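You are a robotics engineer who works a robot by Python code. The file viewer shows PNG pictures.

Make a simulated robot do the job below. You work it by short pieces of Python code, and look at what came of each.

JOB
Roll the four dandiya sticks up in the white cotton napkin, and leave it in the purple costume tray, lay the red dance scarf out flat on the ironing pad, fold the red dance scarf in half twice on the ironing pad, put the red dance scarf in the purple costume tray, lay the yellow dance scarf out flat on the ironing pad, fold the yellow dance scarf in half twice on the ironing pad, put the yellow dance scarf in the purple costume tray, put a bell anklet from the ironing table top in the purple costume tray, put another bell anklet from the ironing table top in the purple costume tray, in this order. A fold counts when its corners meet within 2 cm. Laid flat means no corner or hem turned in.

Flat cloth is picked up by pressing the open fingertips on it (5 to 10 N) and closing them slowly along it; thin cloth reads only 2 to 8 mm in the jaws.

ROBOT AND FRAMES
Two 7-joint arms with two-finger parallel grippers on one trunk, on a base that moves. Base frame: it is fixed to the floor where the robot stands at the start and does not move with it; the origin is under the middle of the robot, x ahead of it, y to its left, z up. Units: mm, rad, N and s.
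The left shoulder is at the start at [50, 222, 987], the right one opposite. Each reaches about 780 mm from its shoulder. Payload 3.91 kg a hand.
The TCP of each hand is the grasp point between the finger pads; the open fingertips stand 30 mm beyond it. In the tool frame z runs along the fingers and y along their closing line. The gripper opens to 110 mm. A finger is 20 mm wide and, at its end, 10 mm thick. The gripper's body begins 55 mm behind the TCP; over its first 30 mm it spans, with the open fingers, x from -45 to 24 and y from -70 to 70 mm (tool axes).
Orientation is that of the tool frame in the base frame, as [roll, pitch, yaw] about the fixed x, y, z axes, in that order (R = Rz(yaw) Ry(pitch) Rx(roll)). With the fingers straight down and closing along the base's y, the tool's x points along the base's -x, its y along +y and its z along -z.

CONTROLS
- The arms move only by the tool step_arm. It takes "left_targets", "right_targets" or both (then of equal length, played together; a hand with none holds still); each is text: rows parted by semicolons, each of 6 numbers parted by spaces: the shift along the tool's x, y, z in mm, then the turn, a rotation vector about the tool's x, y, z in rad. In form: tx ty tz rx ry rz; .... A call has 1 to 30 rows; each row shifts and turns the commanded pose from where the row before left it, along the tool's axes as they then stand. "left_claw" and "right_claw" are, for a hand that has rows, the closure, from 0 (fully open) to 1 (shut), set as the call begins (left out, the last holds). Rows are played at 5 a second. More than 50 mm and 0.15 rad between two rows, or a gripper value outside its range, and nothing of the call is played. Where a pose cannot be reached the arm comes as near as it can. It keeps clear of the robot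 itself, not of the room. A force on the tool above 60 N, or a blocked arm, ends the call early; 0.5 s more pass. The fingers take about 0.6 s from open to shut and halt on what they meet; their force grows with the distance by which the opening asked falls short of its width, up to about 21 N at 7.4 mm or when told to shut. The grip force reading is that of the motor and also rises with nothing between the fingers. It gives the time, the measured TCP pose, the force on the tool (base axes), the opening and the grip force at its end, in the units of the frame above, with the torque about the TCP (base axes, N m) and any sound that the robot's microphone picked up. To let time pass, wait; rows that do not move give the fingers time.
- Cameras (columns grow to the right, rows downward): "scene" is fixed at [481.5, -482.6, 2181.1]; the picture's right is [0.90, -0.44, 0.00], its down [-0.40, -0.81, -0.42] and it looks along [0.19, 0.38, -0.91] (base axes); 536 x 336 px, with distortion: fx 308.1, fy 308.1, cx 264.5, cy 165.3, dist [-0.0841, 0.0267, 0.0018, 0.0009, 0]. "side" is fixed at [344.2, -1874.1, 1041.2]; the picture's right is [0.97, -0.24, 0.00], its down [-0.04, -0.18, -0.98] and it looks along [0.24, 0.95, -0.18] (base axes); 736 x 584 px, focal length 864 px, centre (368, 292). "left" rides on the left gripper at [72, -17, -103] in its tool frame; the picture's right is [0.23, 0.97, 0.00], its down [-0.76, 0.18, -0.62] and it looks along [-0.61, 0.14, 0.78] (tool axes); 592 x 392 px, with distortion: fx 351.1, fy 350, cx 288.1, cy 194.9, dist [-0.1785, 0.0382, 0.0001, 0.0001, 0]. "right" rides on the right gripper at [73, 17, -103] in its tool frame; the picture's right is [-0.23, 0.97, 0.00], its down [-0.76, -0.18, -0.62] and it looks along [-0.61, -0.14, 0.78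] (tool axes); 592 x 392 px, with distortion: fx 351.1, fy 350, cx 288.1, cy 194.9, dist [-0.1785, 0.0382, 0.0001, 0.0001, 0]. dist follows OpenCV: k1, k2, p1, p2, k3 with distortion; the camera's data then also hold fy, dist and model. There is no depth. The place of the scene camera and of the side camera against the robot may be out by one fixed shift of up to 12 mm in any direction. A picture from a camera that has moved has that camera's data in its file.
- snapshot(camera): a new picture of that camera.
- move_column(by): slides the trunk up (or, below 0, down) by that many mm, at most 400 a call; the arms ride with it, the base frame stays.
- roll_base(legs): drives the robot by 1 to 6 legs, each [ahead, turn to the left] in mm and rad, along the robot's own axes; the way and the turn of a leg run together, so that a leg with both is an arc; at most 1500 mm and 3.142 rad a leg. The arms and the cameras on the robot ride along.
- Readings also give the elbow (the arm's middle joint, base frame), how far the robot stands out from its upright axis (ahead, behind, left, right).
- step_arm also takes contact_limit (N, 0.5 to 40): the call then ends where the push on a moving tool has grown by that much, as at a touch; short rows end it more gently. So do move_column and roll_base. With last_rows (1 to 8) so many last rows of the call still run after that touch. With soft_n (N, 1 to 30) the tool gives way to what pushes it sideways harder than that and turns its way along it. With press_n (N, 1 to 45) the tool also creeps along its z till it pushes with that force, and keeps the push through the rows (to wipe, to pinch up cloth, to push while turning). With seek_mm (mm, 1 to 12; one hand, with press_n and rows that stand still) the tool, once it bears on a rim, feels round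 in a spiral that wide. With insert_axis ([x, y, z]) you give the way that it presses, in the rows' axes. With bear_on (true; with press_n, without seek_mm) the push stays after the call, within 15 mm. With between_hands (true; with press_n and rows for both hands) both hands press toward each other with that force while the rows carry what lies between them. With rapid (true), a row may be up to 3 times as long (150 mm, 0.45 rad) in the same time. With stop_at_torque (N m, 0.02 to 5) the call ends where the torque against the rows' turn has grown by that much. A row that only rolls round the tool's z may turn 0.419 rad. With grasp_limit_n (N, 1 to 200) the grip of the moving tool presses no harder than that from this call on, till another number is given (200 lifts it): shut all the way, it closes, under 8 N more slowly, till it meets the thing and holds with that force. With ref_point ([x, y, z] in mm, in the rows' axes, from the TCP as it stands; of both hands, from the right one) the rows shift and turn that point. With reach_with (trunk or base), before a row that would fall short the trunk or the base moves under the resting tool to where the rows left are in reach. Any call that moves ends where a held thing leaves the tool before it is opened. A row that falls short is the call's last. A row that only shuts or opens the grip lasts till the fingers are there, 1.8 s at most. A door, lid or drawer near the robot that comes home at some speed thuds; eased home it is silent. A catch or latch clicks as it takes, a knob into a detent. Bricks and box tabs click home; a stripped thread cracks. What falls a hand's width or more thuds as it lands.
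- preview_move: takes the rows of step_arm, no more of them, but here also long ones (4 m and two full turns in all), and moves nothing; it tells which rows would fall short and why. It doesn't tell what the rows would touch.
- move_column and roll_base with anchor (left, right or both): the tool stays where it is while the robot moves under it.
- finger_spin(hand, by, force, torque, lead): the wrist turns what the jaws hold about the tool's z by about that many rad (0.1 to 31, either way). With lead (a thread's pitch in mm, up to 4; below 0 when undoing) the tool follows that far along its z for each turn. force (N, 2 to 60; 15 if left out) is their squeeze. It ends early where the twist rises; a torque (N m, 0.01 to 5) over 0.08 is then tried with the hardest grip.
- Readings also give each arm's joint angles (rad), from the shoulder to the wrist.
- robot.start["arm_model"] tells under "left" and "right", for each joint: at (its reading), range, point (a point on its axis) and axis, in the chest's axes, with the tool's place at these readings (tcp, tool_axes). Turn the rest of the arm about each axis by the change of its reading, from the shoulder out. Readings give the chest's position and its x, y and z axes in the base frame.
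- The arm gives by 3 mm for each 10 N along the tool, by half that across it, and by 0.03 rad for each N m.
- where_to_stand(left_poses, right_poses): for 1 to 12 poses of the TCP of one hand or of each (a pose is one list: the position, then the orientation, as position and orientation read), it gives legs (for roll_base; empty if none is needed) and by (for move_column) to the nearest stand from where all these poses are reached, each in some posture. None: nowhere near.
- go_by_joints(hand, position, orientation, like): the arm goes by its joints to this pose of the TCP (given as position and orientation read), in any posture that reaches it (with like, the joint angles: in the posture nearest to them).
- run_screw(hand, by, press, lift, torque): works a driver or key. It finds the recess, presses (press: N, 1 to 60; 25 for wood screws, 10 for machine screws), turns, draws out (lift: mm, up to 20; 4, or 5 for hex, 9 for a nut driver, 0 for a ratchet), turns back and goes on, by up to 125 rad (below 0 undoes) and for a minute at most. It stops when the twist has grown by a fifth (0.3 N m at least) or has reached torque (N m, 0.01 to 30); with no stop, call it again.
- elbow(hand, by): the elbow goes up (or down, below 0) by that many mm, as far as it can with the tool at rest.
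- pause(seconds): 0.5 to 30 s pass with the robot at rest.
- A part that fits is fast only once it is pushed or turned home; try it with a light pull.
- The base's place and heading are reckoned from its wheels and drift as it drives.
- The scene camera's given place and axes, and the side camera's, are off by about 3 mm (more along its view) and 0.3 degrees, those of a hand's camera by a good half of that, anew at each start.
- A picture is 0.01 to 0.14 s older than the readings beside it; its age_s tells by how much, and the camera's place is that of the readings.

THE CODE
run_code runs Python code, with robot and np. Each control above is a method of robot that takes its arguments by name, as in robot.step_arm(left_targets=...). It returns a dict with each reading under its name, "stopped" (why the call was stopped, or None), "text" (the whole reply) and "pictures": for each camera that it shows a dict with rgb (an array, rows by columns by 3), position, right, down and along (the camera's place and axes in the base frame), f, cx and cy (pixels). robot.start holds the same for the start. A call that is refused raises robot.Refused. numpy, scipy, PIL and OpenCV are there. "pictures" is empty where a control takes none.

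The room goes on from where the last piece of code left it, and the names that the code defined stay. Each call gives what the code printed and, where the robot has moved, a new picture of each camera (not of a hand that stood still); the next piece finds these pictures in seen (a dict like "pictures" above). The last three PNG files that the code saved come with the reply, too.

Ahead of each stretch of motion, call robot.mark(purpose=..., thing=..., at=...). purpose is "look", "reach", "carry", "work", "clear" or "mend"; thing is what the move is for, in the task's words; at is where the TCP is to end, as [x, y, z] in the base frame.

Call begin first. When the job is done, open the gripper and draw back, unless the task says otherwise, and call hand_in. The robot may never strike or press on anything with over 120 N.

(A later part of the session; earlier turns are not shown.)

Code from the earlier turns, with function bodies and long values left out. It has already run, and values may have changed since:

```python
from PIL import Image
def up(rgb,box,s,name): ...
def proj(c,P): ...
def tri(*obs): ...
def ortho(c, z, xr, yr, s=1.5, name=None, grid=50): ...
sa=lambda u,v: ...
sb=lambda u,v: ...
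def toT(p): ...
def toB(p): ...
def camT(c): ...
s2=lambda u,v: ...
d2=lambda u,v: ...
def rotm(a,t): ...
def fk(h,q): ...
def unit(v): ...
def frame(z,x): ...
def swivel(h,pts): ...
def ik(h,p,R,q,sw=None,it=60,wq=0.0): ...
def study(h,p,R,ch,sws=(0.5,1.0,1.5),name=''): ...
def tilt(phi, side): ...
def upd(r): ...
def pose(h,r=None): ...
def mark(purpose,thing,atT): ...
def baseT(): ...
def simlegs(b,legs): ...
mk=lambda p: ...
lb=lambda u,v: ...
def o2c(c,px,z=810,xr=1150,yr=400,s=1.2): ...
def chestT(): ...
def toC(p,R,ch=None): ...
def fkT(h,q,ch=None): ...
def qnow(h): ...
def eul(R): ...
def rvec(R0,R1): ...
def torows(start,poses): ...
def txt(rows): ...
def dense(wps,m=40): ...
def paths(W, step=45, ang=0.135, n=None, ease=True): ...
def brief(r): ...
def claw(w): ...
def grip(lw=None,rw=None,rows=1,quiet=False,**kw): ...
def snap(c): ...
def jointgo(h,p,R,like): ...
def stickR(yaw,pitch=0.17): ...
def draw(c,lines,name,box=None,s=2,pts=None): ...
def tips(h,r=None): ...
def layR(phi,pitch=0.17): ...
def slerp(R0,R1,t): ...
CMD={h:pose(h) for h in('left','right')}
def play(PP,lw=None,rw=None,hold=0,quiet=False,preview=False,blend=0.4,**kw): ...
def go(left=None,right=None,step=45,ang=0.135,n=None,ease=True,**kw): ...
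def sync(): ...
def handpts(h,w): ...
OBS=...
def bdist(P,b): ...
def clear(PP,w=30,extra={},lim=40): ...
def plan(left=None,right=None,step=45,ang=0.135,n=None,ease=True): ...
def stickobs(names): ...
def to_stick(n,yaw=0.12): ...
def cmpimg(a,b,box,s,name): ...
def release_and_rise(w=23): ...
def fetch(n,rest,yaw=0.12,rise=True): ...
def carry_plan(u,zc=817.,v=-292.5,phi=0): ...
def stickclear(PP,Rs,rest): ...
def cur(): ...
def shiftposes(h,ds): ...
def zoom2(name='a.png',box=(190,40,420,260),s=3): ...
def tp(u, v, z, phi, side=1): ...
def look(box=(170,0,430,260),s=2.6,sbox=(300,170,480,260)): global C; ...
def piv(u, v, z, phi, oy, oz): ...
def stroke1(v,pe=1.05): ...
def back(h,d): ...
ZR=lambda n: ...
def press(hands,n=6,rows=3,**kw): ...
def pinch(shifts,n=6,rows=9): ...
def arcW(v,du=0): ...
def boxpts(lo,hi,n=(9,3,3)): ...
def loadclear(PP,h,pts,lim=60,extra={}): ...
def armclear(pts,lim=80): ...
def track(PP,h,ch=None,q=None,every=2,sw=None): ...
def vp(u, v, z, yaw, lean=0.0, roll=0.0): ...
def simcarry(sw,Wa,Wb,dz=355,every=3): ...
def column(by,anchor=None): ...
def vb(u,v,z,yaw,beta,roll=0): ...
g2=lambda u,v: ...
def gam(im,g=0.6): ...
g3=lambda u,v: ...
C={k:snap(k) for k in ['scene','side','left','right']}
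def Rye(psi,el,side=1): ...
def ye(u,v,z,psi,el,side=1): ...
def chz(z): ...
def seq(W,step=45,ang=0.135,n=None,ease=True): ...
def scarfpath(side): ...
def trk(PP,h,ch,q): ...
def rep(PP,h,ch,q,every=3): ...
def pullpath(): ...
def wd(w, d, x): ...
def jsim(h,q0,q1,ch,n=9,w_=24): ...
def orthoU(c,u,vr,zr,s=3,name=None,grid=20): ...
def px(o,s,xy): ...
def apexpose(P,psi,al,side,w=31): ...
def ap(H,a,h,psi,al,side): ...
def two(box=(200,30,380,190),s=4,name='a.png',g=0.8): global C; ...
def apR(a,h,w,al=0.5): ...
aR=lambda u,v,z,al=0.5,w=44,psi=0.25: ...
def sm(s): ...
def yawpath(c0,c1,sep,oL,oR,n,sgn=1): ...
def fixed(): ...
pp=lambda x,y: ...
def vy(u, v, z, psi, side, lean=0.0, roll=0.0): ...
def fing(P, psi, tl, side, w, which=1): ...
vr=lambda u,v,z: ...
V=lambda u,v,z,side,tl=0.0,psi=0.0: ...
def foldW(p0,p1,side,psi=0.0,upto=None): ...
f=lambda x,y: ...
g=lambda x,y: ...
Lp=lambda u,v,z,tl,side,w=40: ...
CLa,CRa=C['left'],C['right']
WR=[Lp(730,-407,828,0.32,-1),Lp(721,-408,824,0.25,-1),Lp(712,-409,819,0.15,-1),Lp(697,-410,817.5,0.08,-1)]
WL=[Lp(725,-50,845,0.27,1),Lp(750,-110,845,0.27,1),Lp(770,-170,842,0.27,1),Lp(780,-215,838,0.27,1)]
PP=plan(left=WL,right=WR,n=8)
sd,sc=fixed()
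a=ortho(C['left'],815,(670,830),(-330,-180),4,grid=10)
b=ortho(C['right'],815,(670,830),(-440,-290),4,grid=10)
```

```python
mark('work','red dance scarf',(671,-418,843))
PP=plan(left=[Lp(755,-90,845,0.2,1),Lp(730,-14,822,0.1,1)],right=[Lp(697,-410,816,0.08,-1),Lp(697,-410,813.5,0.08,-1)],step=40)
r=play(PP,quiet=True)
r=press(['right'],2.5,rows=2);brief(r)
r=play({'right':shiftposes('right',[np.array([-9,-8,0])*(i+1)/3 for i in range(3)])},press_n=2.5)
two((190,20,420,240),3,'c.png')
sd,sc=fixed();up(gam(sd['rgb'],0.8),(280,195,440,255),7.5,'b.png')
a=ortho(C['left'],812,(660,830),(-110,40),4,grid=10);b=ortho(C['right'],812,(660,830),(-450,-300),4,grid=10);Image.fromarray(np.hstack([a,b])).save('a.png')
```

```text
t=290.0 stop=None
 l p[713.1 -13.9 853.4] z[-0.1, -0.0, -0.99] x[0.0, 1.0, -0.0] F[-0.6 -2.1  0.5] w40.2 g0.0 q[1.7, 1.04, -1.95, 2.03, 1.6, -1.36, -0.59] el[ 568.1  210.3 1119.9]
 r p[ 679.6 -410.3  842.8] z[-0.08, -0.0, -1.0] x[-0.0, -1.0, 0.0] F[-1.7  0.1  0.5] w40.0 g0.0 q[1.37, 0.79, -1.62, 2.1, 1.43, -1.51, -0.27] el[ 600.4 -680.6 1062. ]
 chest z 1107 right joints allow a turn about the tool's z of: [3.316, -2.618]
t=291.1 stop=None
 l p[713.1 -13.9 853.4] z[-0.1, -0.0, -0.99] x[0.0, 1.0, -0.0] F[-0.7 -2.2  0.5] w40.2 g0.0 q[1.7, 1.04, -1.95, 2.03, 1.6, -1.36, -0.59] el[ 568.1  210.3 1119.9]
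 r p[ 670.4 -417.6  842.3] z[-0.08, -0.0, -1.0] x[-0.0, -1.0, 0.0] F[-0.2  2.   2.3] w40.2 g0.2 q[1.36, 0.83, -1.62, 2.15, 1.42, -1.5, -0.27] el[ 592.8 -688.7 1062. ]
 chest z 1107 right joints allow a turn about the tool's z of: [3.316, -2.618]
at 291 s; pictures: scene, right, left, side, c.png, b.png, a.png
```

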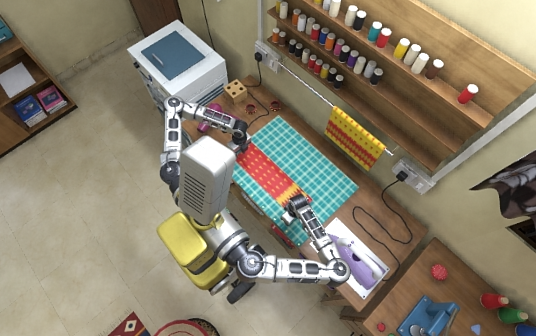

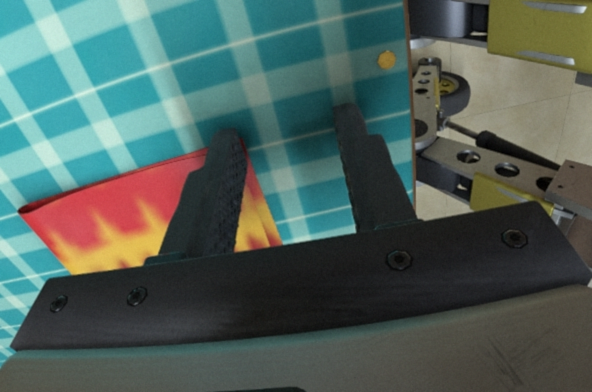

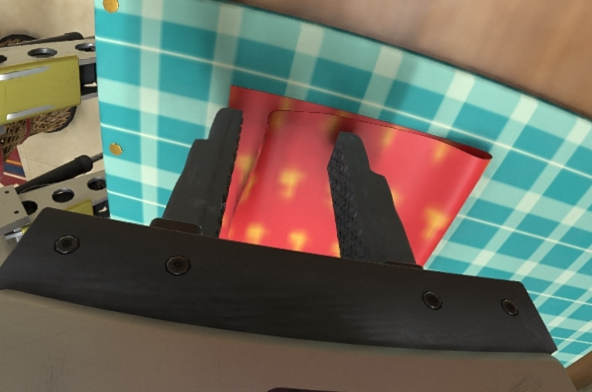

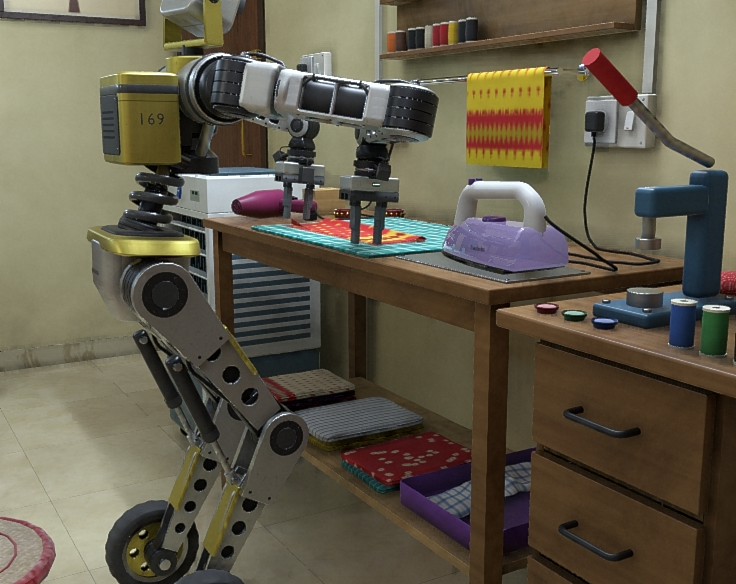

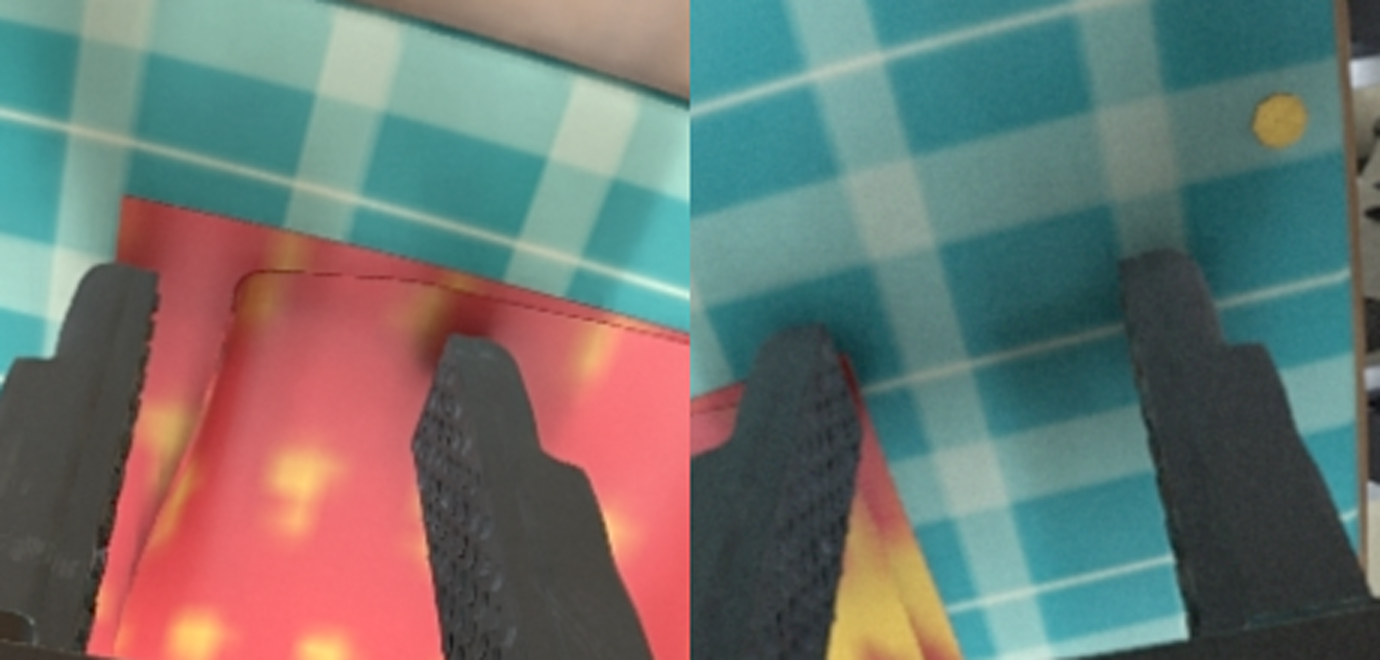

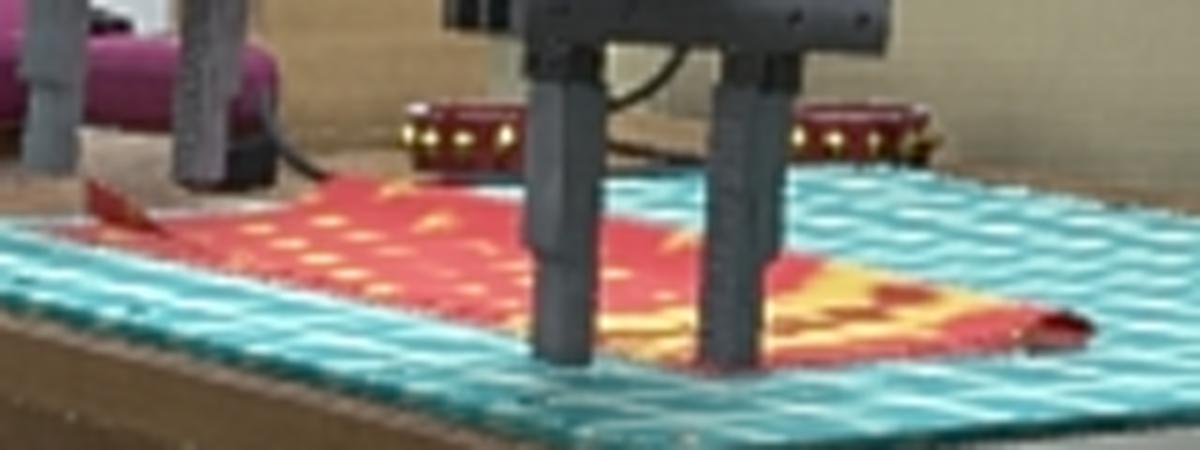

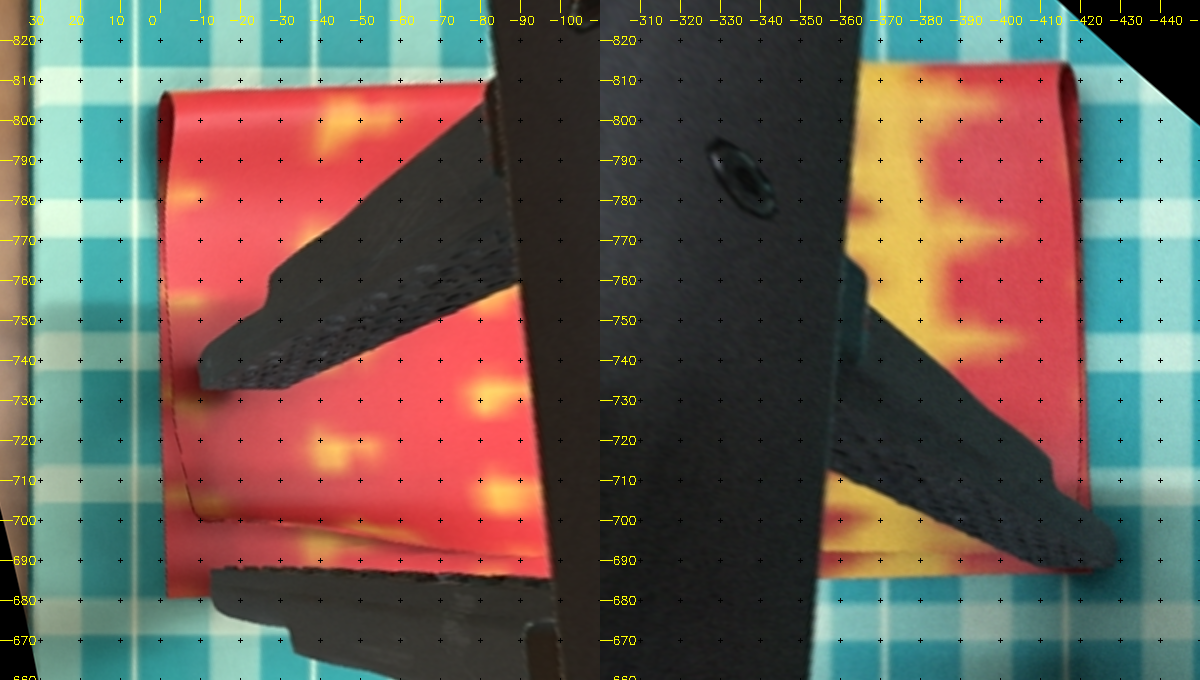

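```python
mark('work','red dance scarf',(670,-11,843))
p,R=CMD['right']
PP=plan(left=[Lp(715,-12,818,0.09,1),Lp(700,-12,817,0.08,1),Lp(691,-11,816.5,0.08,1),Lp(690,-11,813,0.08,1)],right=[(p+[0,0,8],R),(p+[6,2,18],R),(p+[14,5,24],R),(p+[20,6,28],R)],step=11)
r=play(PP,quiet=True)
r=press(['left'],4,rows=2)
r=play({'left':shiftposes('left',[np.array([-3,2,0])*(i+1)/2 for i in range(2)])},press_n=4,hold=2,quiet=True)
p,R=CMD['left'];r=go(left=[(p+[0,0,8],R),(p+[22,-4,28],R)],step=20)
two((190,20,420,240),3,'c.png')
sd,sc=fixed();up(gam(sd['rgb'],0.8),(260,195,440,255),6.6,'b.png')
a=ortho(C['left'],812,(660,830),(-110,40),4,grid=10);b=ortho(C['right'],812,(660,830),(-450,-300),4,grid=10);Image.fromarray(np.hstack([a,b])).save('a.png')
```

```text
t=295.5 stop=None
 l p[691.6 -13.3 868.5] z[-0.08, -0.0, -1.0] x[0.0, 1.0, -0.0] F[-0.2  0.6 -0.1] w40.2 g0.0 q[1.71, 1.11, -1.92, 2.15, 1.58, -1.39, -0.53] el[ 551.6  221.4 1121. ]
 r p[ 690.  -412.8  869.6] z[-0.08, 0.0, -1.0] x[-0.0, -1.0, -0.0] F[-2.1  0.7 -0.7] w40.0 g0.0 q[1.42, 0.8, -1.57, 2.09, 1.5, -1.55, -0.3] el[ 600.8 -682.8 1073. ]
 chest z 1107 left joints allow a turn about the tool's z of: [2.443, -3.491]
at 295 s; pictures: scene, right, left, side, c.png, b.png, a.png
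```

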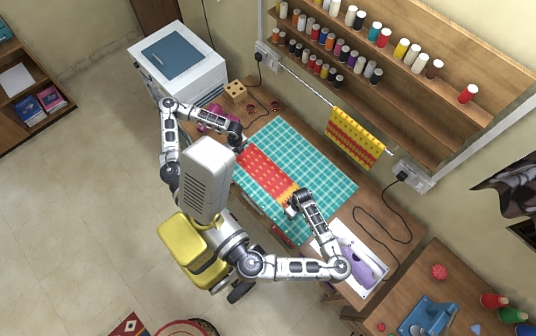

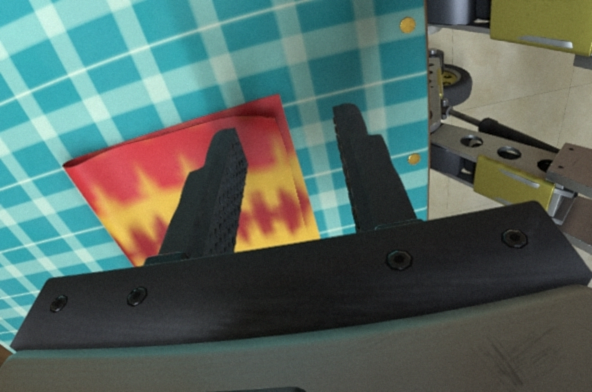

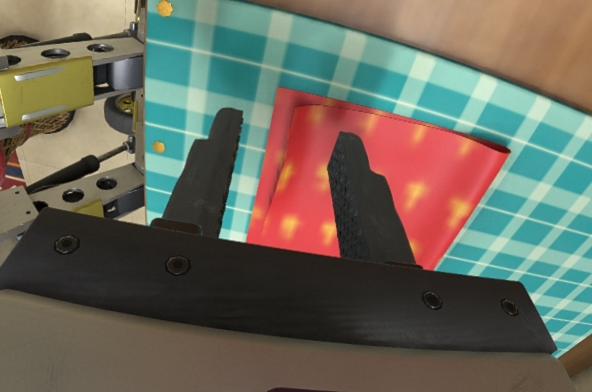

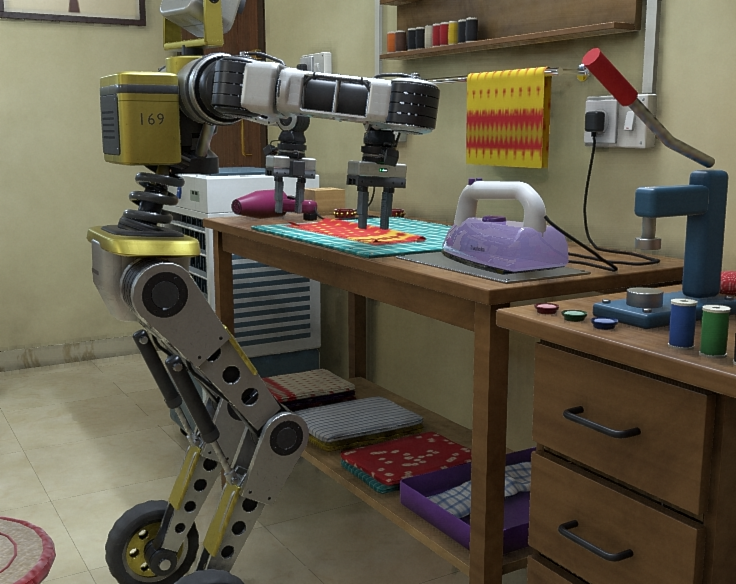

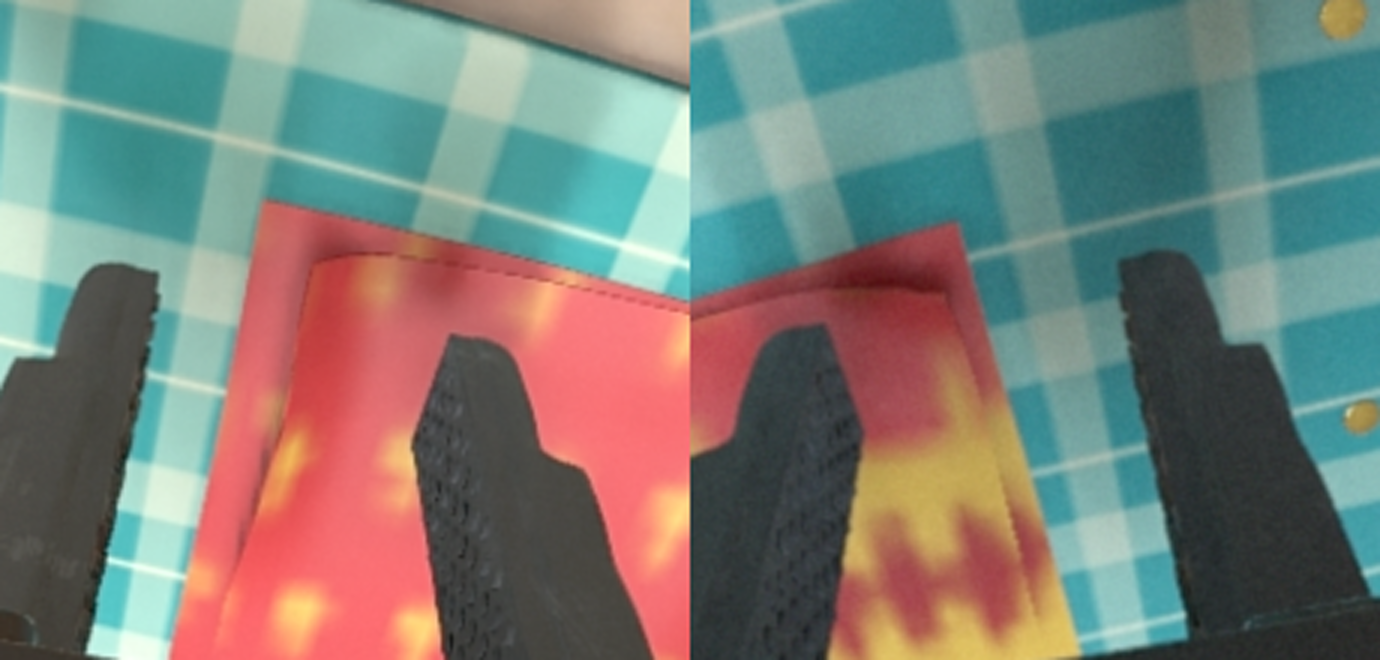

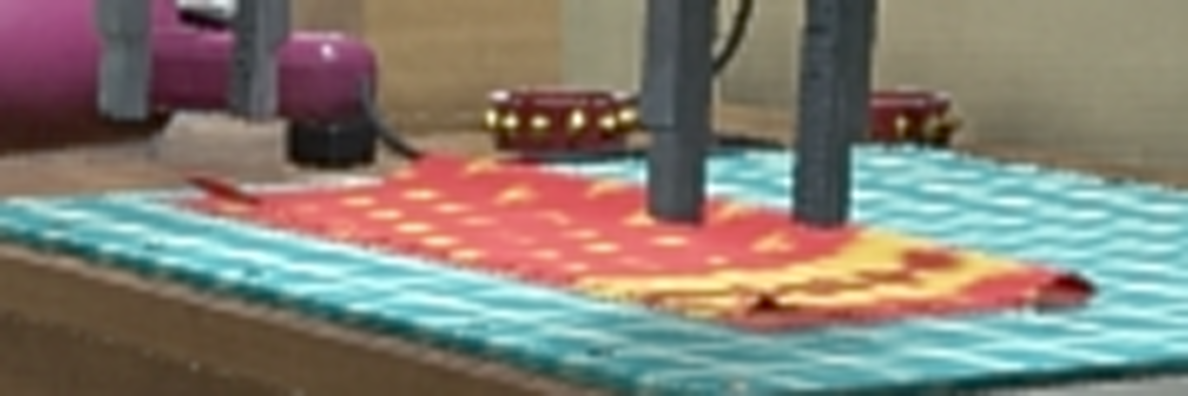

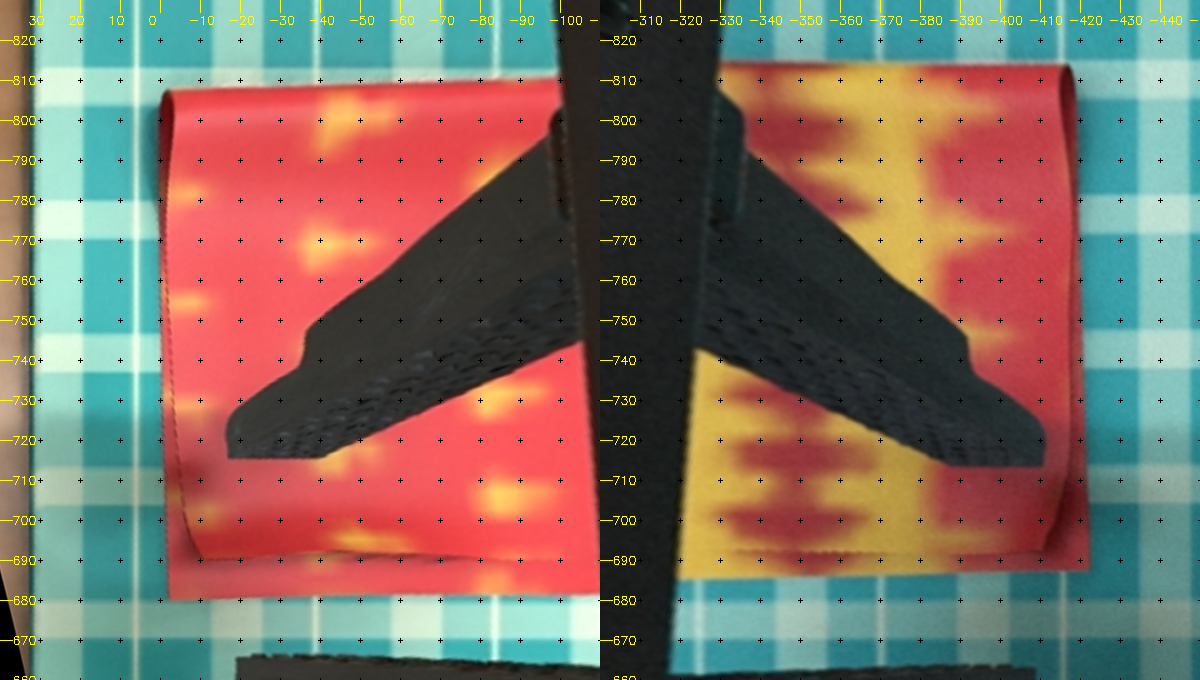

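```python
mark('work','red dance scarf',(663,-10,843))
r=go(left=[Lp(694,-11,826,0.08,1),Lp(692,-11,813,0.08,1)],step=14,quiet=True)
r=press(['left'],3.5,rows=2)
r=play({'left':shiftposes('left',[np.array([-10,2,0])*(i+1)/3 for i in range(3)])},press_n=3.5,quiet=True)
p,R=CMD['left'];r=go(left=[(p+[0,0,8],R),(p+[18,-6,30],R)],step=20,quiet=True)
c=snap('left');a=ortho(c,812,(660,830),(-110,40),4,grid=10);Image.fromarray(a).save('a.png');CLs=c
sd,sc=fixed();up(gam(sd['rgb'],0.8),(260,195,440,255),6.6,'b.png')
Lv=lambda u,v,z,tl=0.0: ye(u,v,z,np.pi/2,-np.pi/2+tl,1)   # tl>0: the finger on the -v side is lower
PP=plan(left=[ye(720,-150,865,0.6,-np.pi/2),Lv(742,-385,850,0.05)],right=[V(790,-455,870,-1),V(890,-500,880,-1)],ang=0.14)
CH=chestT();rep(PP,'right',CH,qnow('right'),6);rep(PP,'left',CH,qnow('left'),6);clear(PP,55)
pv_=play(PP,preview=True)
```

```text
r 0 [ 702. -418.  844.] [1.43, 0.8, -1.56, 2.05, 1.51, -1.56, -0.35] e0 el [ 601. -682. 1076.] wr [ 717. -418. 1064.] {}
r 6 [ 818. -467.  873.] [1.5, 0.75, -1.52, 1.63, 1.52, -1.58, -0.72] e0 el [ 613. -671. 1092.] wr [ 818. -467. 1093.] {}
r 12 [ 890. -500.  880.] [1.53, 0.62, -1.52, 1.21, 1.53, -1.59, -1.0] e0 el [ 637. -639. 1097.] wr [ 890. -500. 1100.] {}
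l 0 [685. -34. 845.] [1.7, 1.07, -1.88, 2.18, 1.57, -1.4, -0.35] e0 el [ 563.  214. 1122.] wr [ 700.  -34. 1064.] {}
l 6 [ 726. -215.  861.] [1.69, 0.41, -1.79, 1.88, 1.61, -1.39, 0.77] e0 el [ 678.   62. 1135.] wr [ 725. -218. 1081.] {}
l 12 [ 742. -385.  850.] [1.62, -0.2, -1.77, 1.23, 1.68, -1.44, 1.43] e0 el [ 683. -117. 1118.] wr [ 742. -396. 1070.] {}
left 13 rows, near: {'table': (35, 0)}
right 13 rows, near: {'table': (35, 0)}
hands apart 57.0
13 rows: every row is in reach
at 299 s; pictures: scene, left, side, a.png, b.png
```

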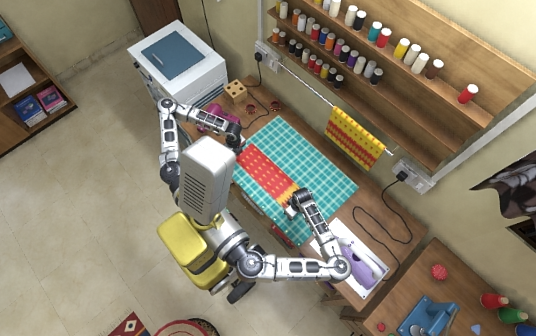

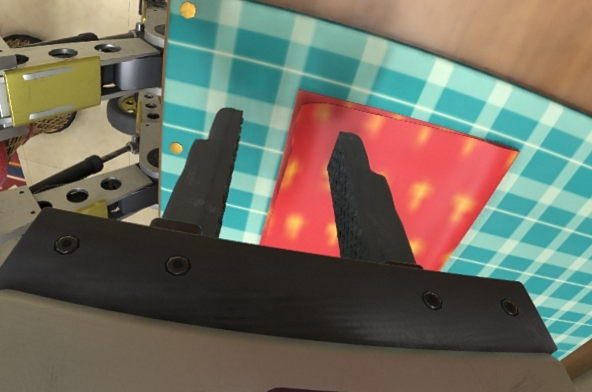

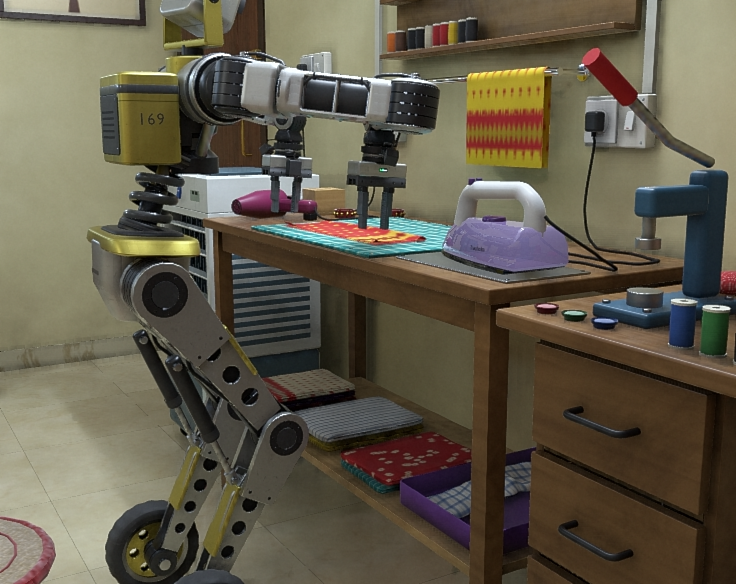

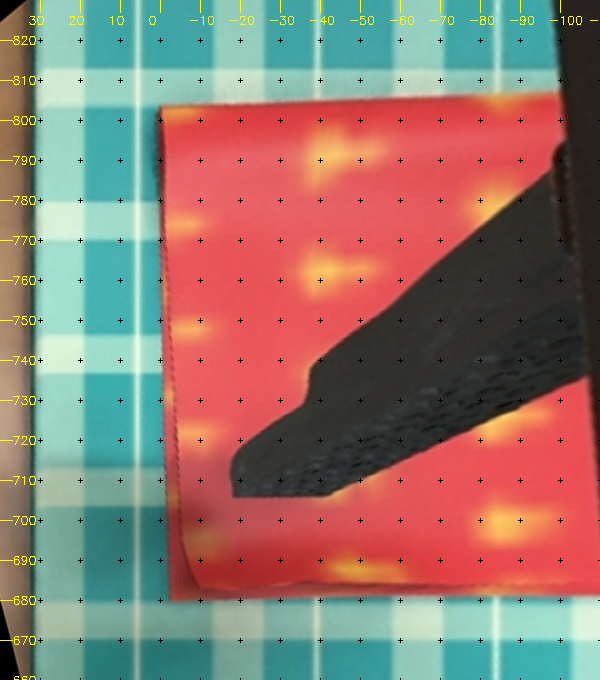

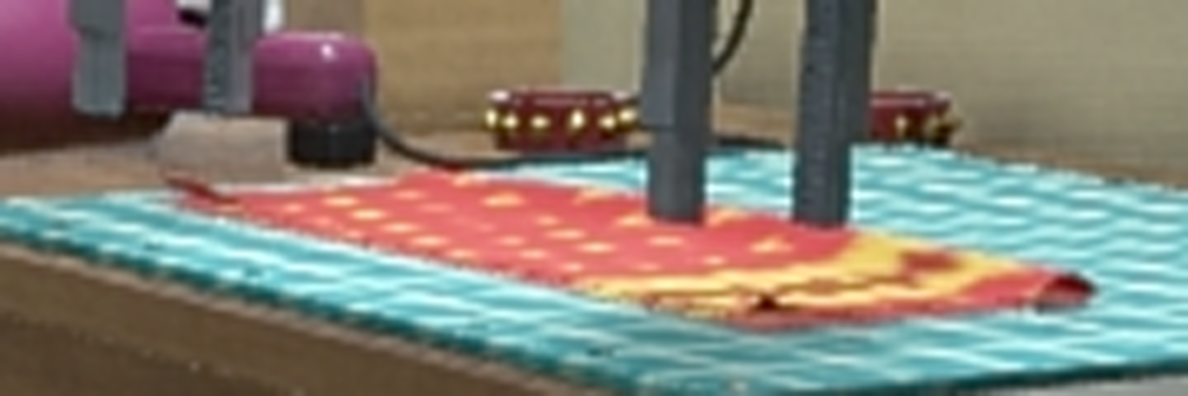

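```python
import inspect
sd,sc=fixed()
Image.fromarray(sc['rgb']).resize((1608,1008),Image.BICUBIC).save('a.png')
ortho(sc,811,(600,1100),(-600,200),1.6,'b.png')
Image.fromarray(sd['rgb']).resize((1472,1168),Image.BICUBIC).save('c.png')
for h in PP: print(h,[(p+R[:,2]*30).round().tolist() for p,R in PP[h]])
clear(PP,55)
print(OBS)
```

```text
left [[685.0, -34.0, 845.0], [694.0, -63.0, 850.0], [703.0, -93.0, 855.0], [712.0, -122.0, 860.0], [720.0, -152.0, 865.0], [723.0, -183.0, 863.0], [726.0, -215.0, 861.0], [729.0, -246.0, 859.0], [732.0, -278.0, 857.0], [735.0, -309.0, 855.0], [738.0, -341.0, 853.0], [741.0, -372.0, 851.0], [742.0, -385.0, 850.0]]
right [[702.0, -418.0, 844.0], [725.0, -428.0, 851.0], [747.0, -437.0, 857.0], [769.0, -446.0, 864.0], [791.0, -455.0, 870.0], [804.0, -461.0, 871.0], [818.0, -467.0, 873.0], [831.0, -473.0, 874.0], [844.0, -479.0, 875.0], [858.0, -486.0, 877.0], [871.0, -492.0, 878.0], [885.0, -498.0, 879.0], [890.0, -500.0, 880.0]]
left 13 rows, near: {'table': (35, 0)}
right 13 rows, near: {'table': (35, 0)}
hands apart 57.0
{'table': ((605, -890, 768), (1110, 355, 808)), 'dryer': ((650, 205, 800), (830, 310, 880)), 'dryerh': ((780, 115, 800), (860, 240, 862)), 'block': ((890, 235, 800), (990, 335, 872)), 'wall': ((1108, -1500, 0), (1300, 800, 2000)), 'wshelf': ((1030, -720, 1218), (1110, 160, 1900)), 'iron': ((650, -865, 800), (800, -565, 900)), 'ironh': ((712, -860, 800), (762, -605, 985)), 'cooler': ((620, 400, 0), (1080, 800, 950)), 'rail': ((1034, -550, 1146), (1110, 85, 1166)), 'socket': ((1060, 85, 1005), (1110, 250, 1105)), 'socketR': ((1060, -735, 1005), (1110, -570, 1105)), 'legR': ((620, -870, 0), (672, -815, 800)), 'shelf': ((635, -860, 275), (1080, 330, 300)), 'desk': ((575, -1800, 0), (1110, -915, 780)), 'tray': ((677, -803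, 300), (1042, -520, 347)), 'pile': ((660, -490, 300), (940, 290, 365)), 'apron': ((634, -860, 719), (660, 335, 770)), 'base': ((54, -546, 0), (636, 36, 432))}
at 299 s; pictures: a.png, b.png, c.png
```

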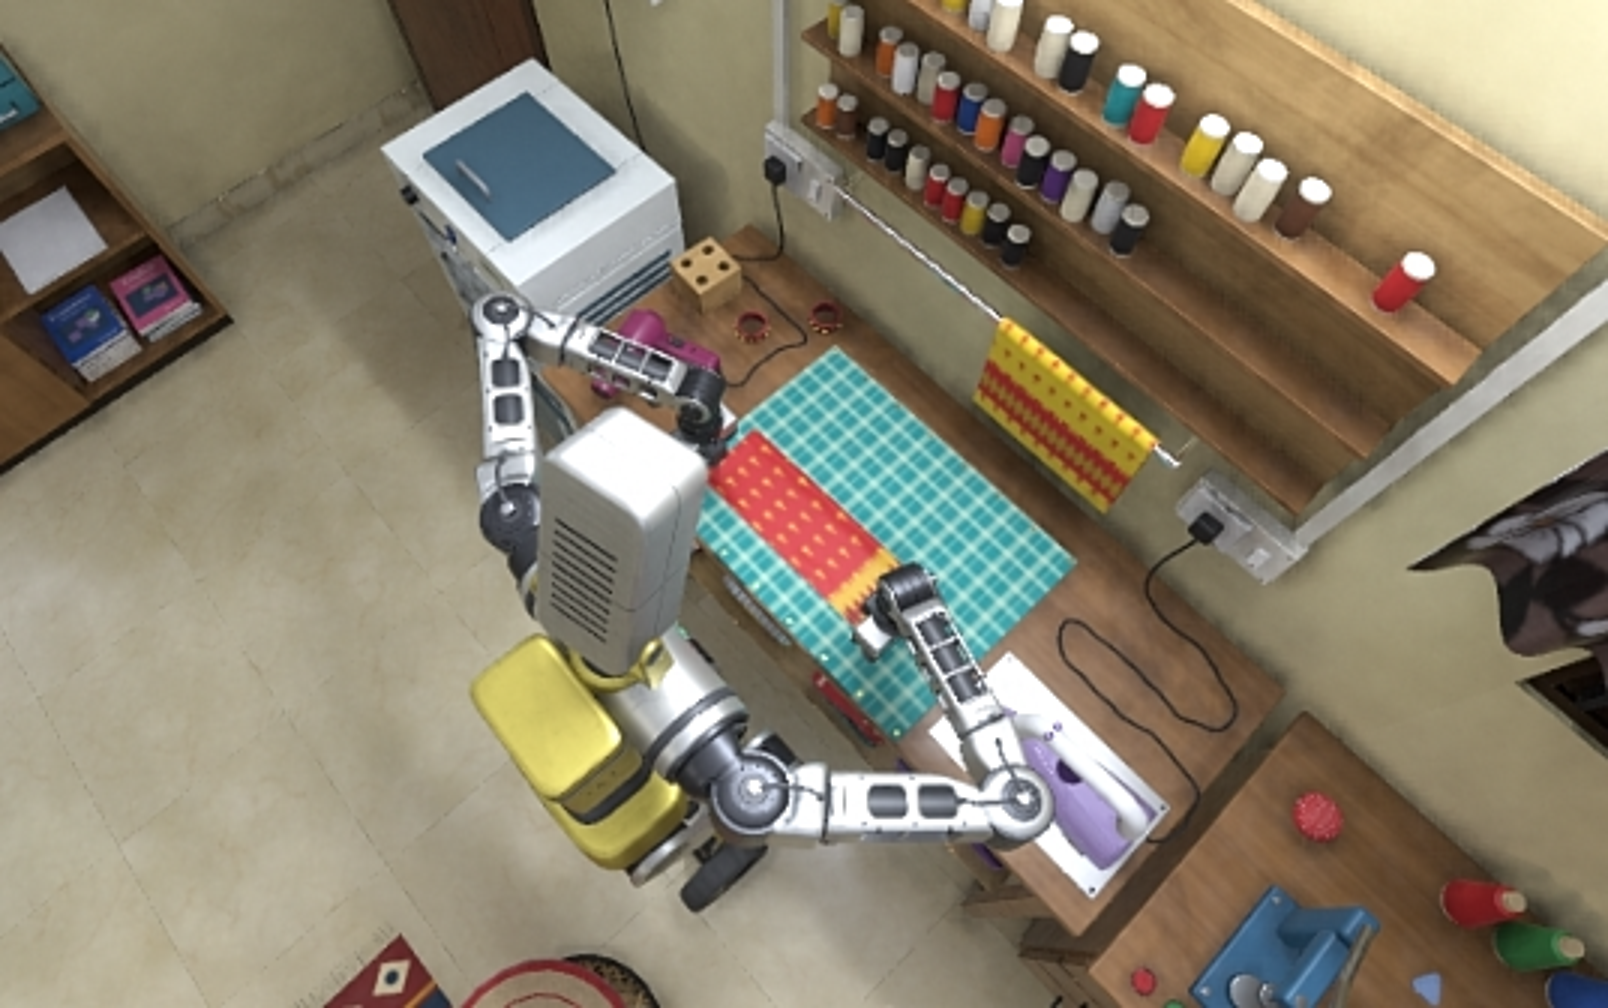

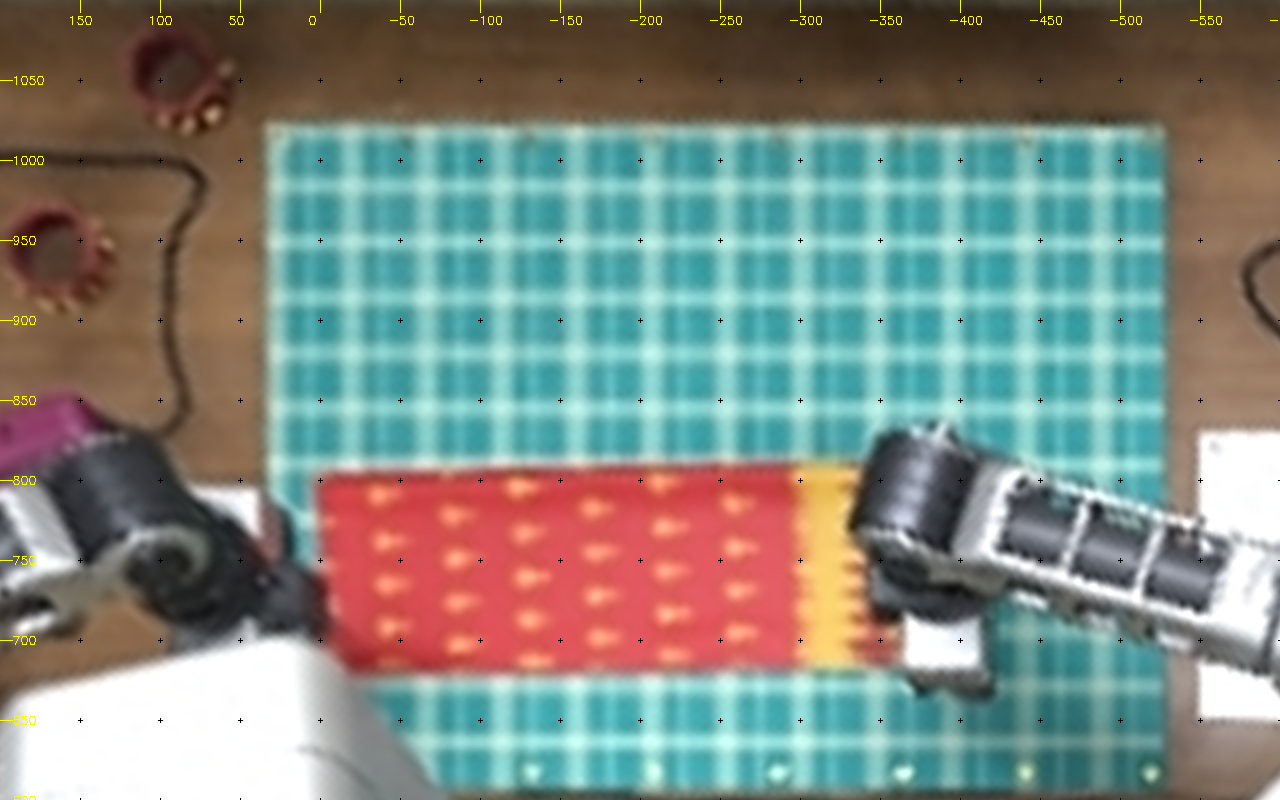

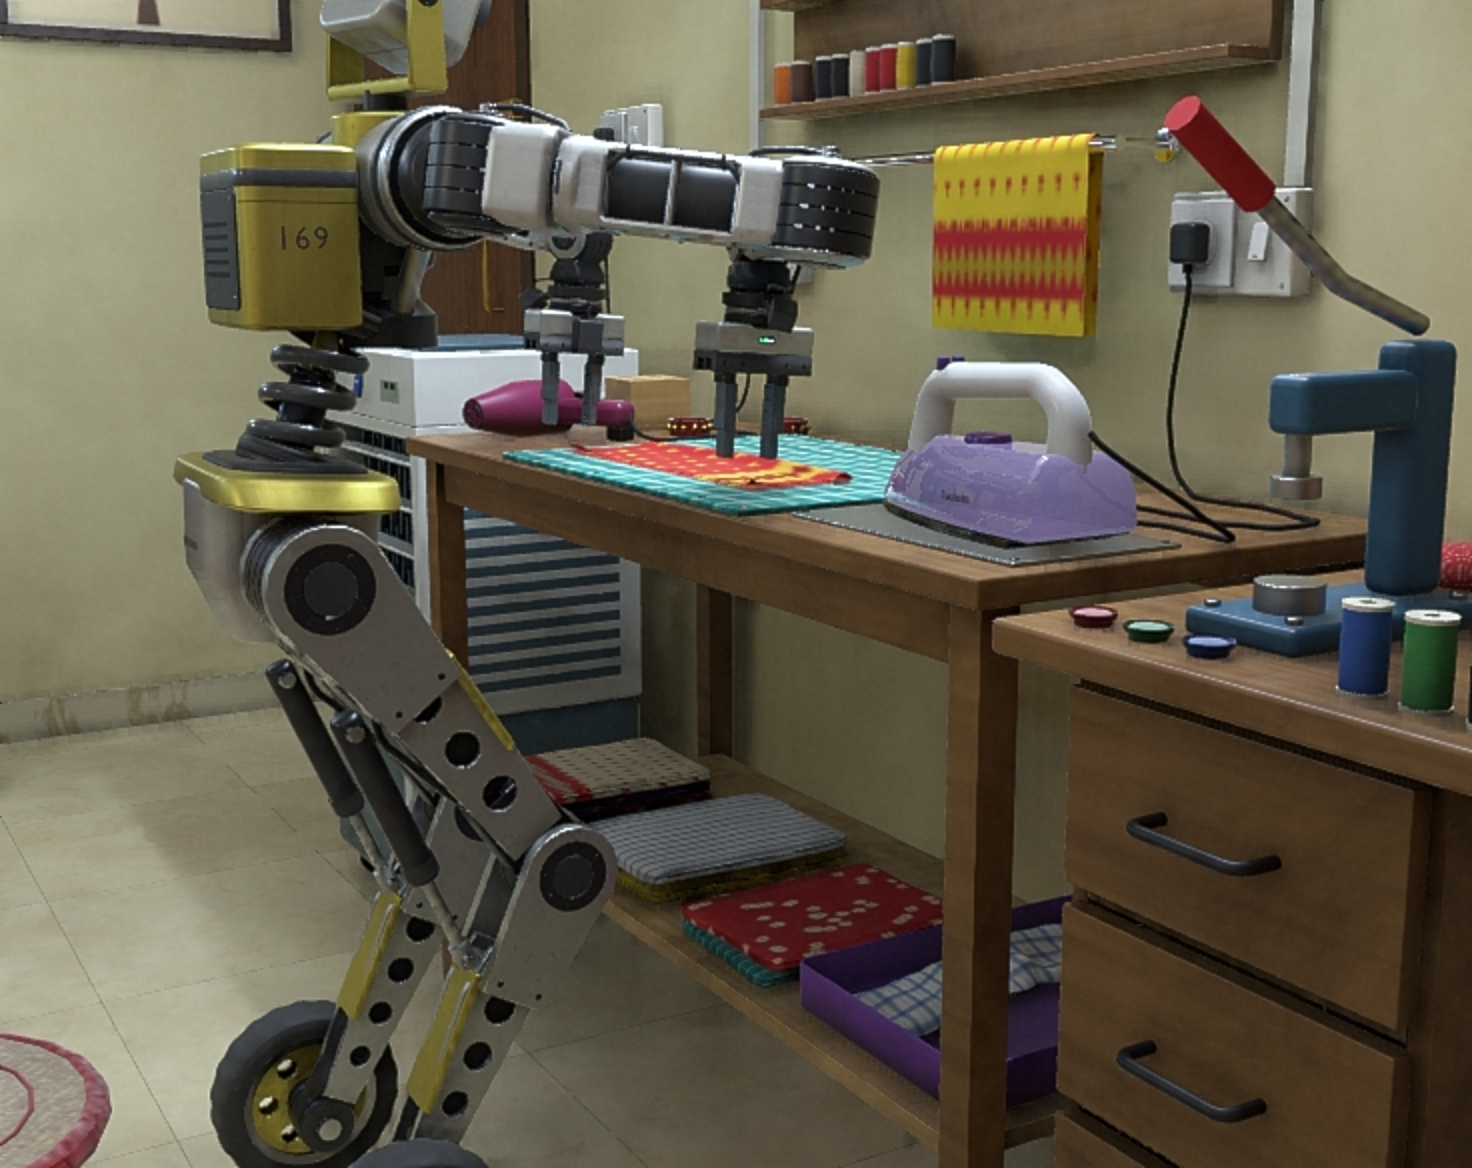

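```python
mark('reach','red dance scarf',(742,-385,880))
r=play(PP,lw=55)
two((120,20,470,260),2.4)
sd,sc=fixed()
ortho(C['left'],812,(660,840),(-470,-330),5,'b.png',20)
ortho(C['right'],812,(660,840),(-470,-330),5,'c.png',20)
```

```text
t=302.2 stop=None
 l p[ 740.  -386.9  879.3] z[-0.01, 0.05, -1.0] x[-1.0, 0.0, 0.01] F[ 0.4  0.1 -1.3] w55.2 g0.1 q[1.63, -0.2, -1.77, 1.23, 1.7, -1.44, 1.43] el[ 682.7 -117.8 1118. ]
 r p[ 890.7 -500.   908.6] z[-0.0, 0.01, -1.0] x[-0.0, -1.0, -0.0] F[-2.   0.7 -0.4] w40.0 g0.1 q[1.52, 0.61, -1.51, 1.2, 1.53, -1.59, -1.0] el[ 637.9 -638.5 1094. ]
 chest z 1105 left joints allow a turn about the tool's z of: [4.363, -1.571] | right joints allow a turn about the tool's z of: [4.014, -1.92]
at 302 s; pictures: scene, right, left, side, a.png, b.png, c.png
```

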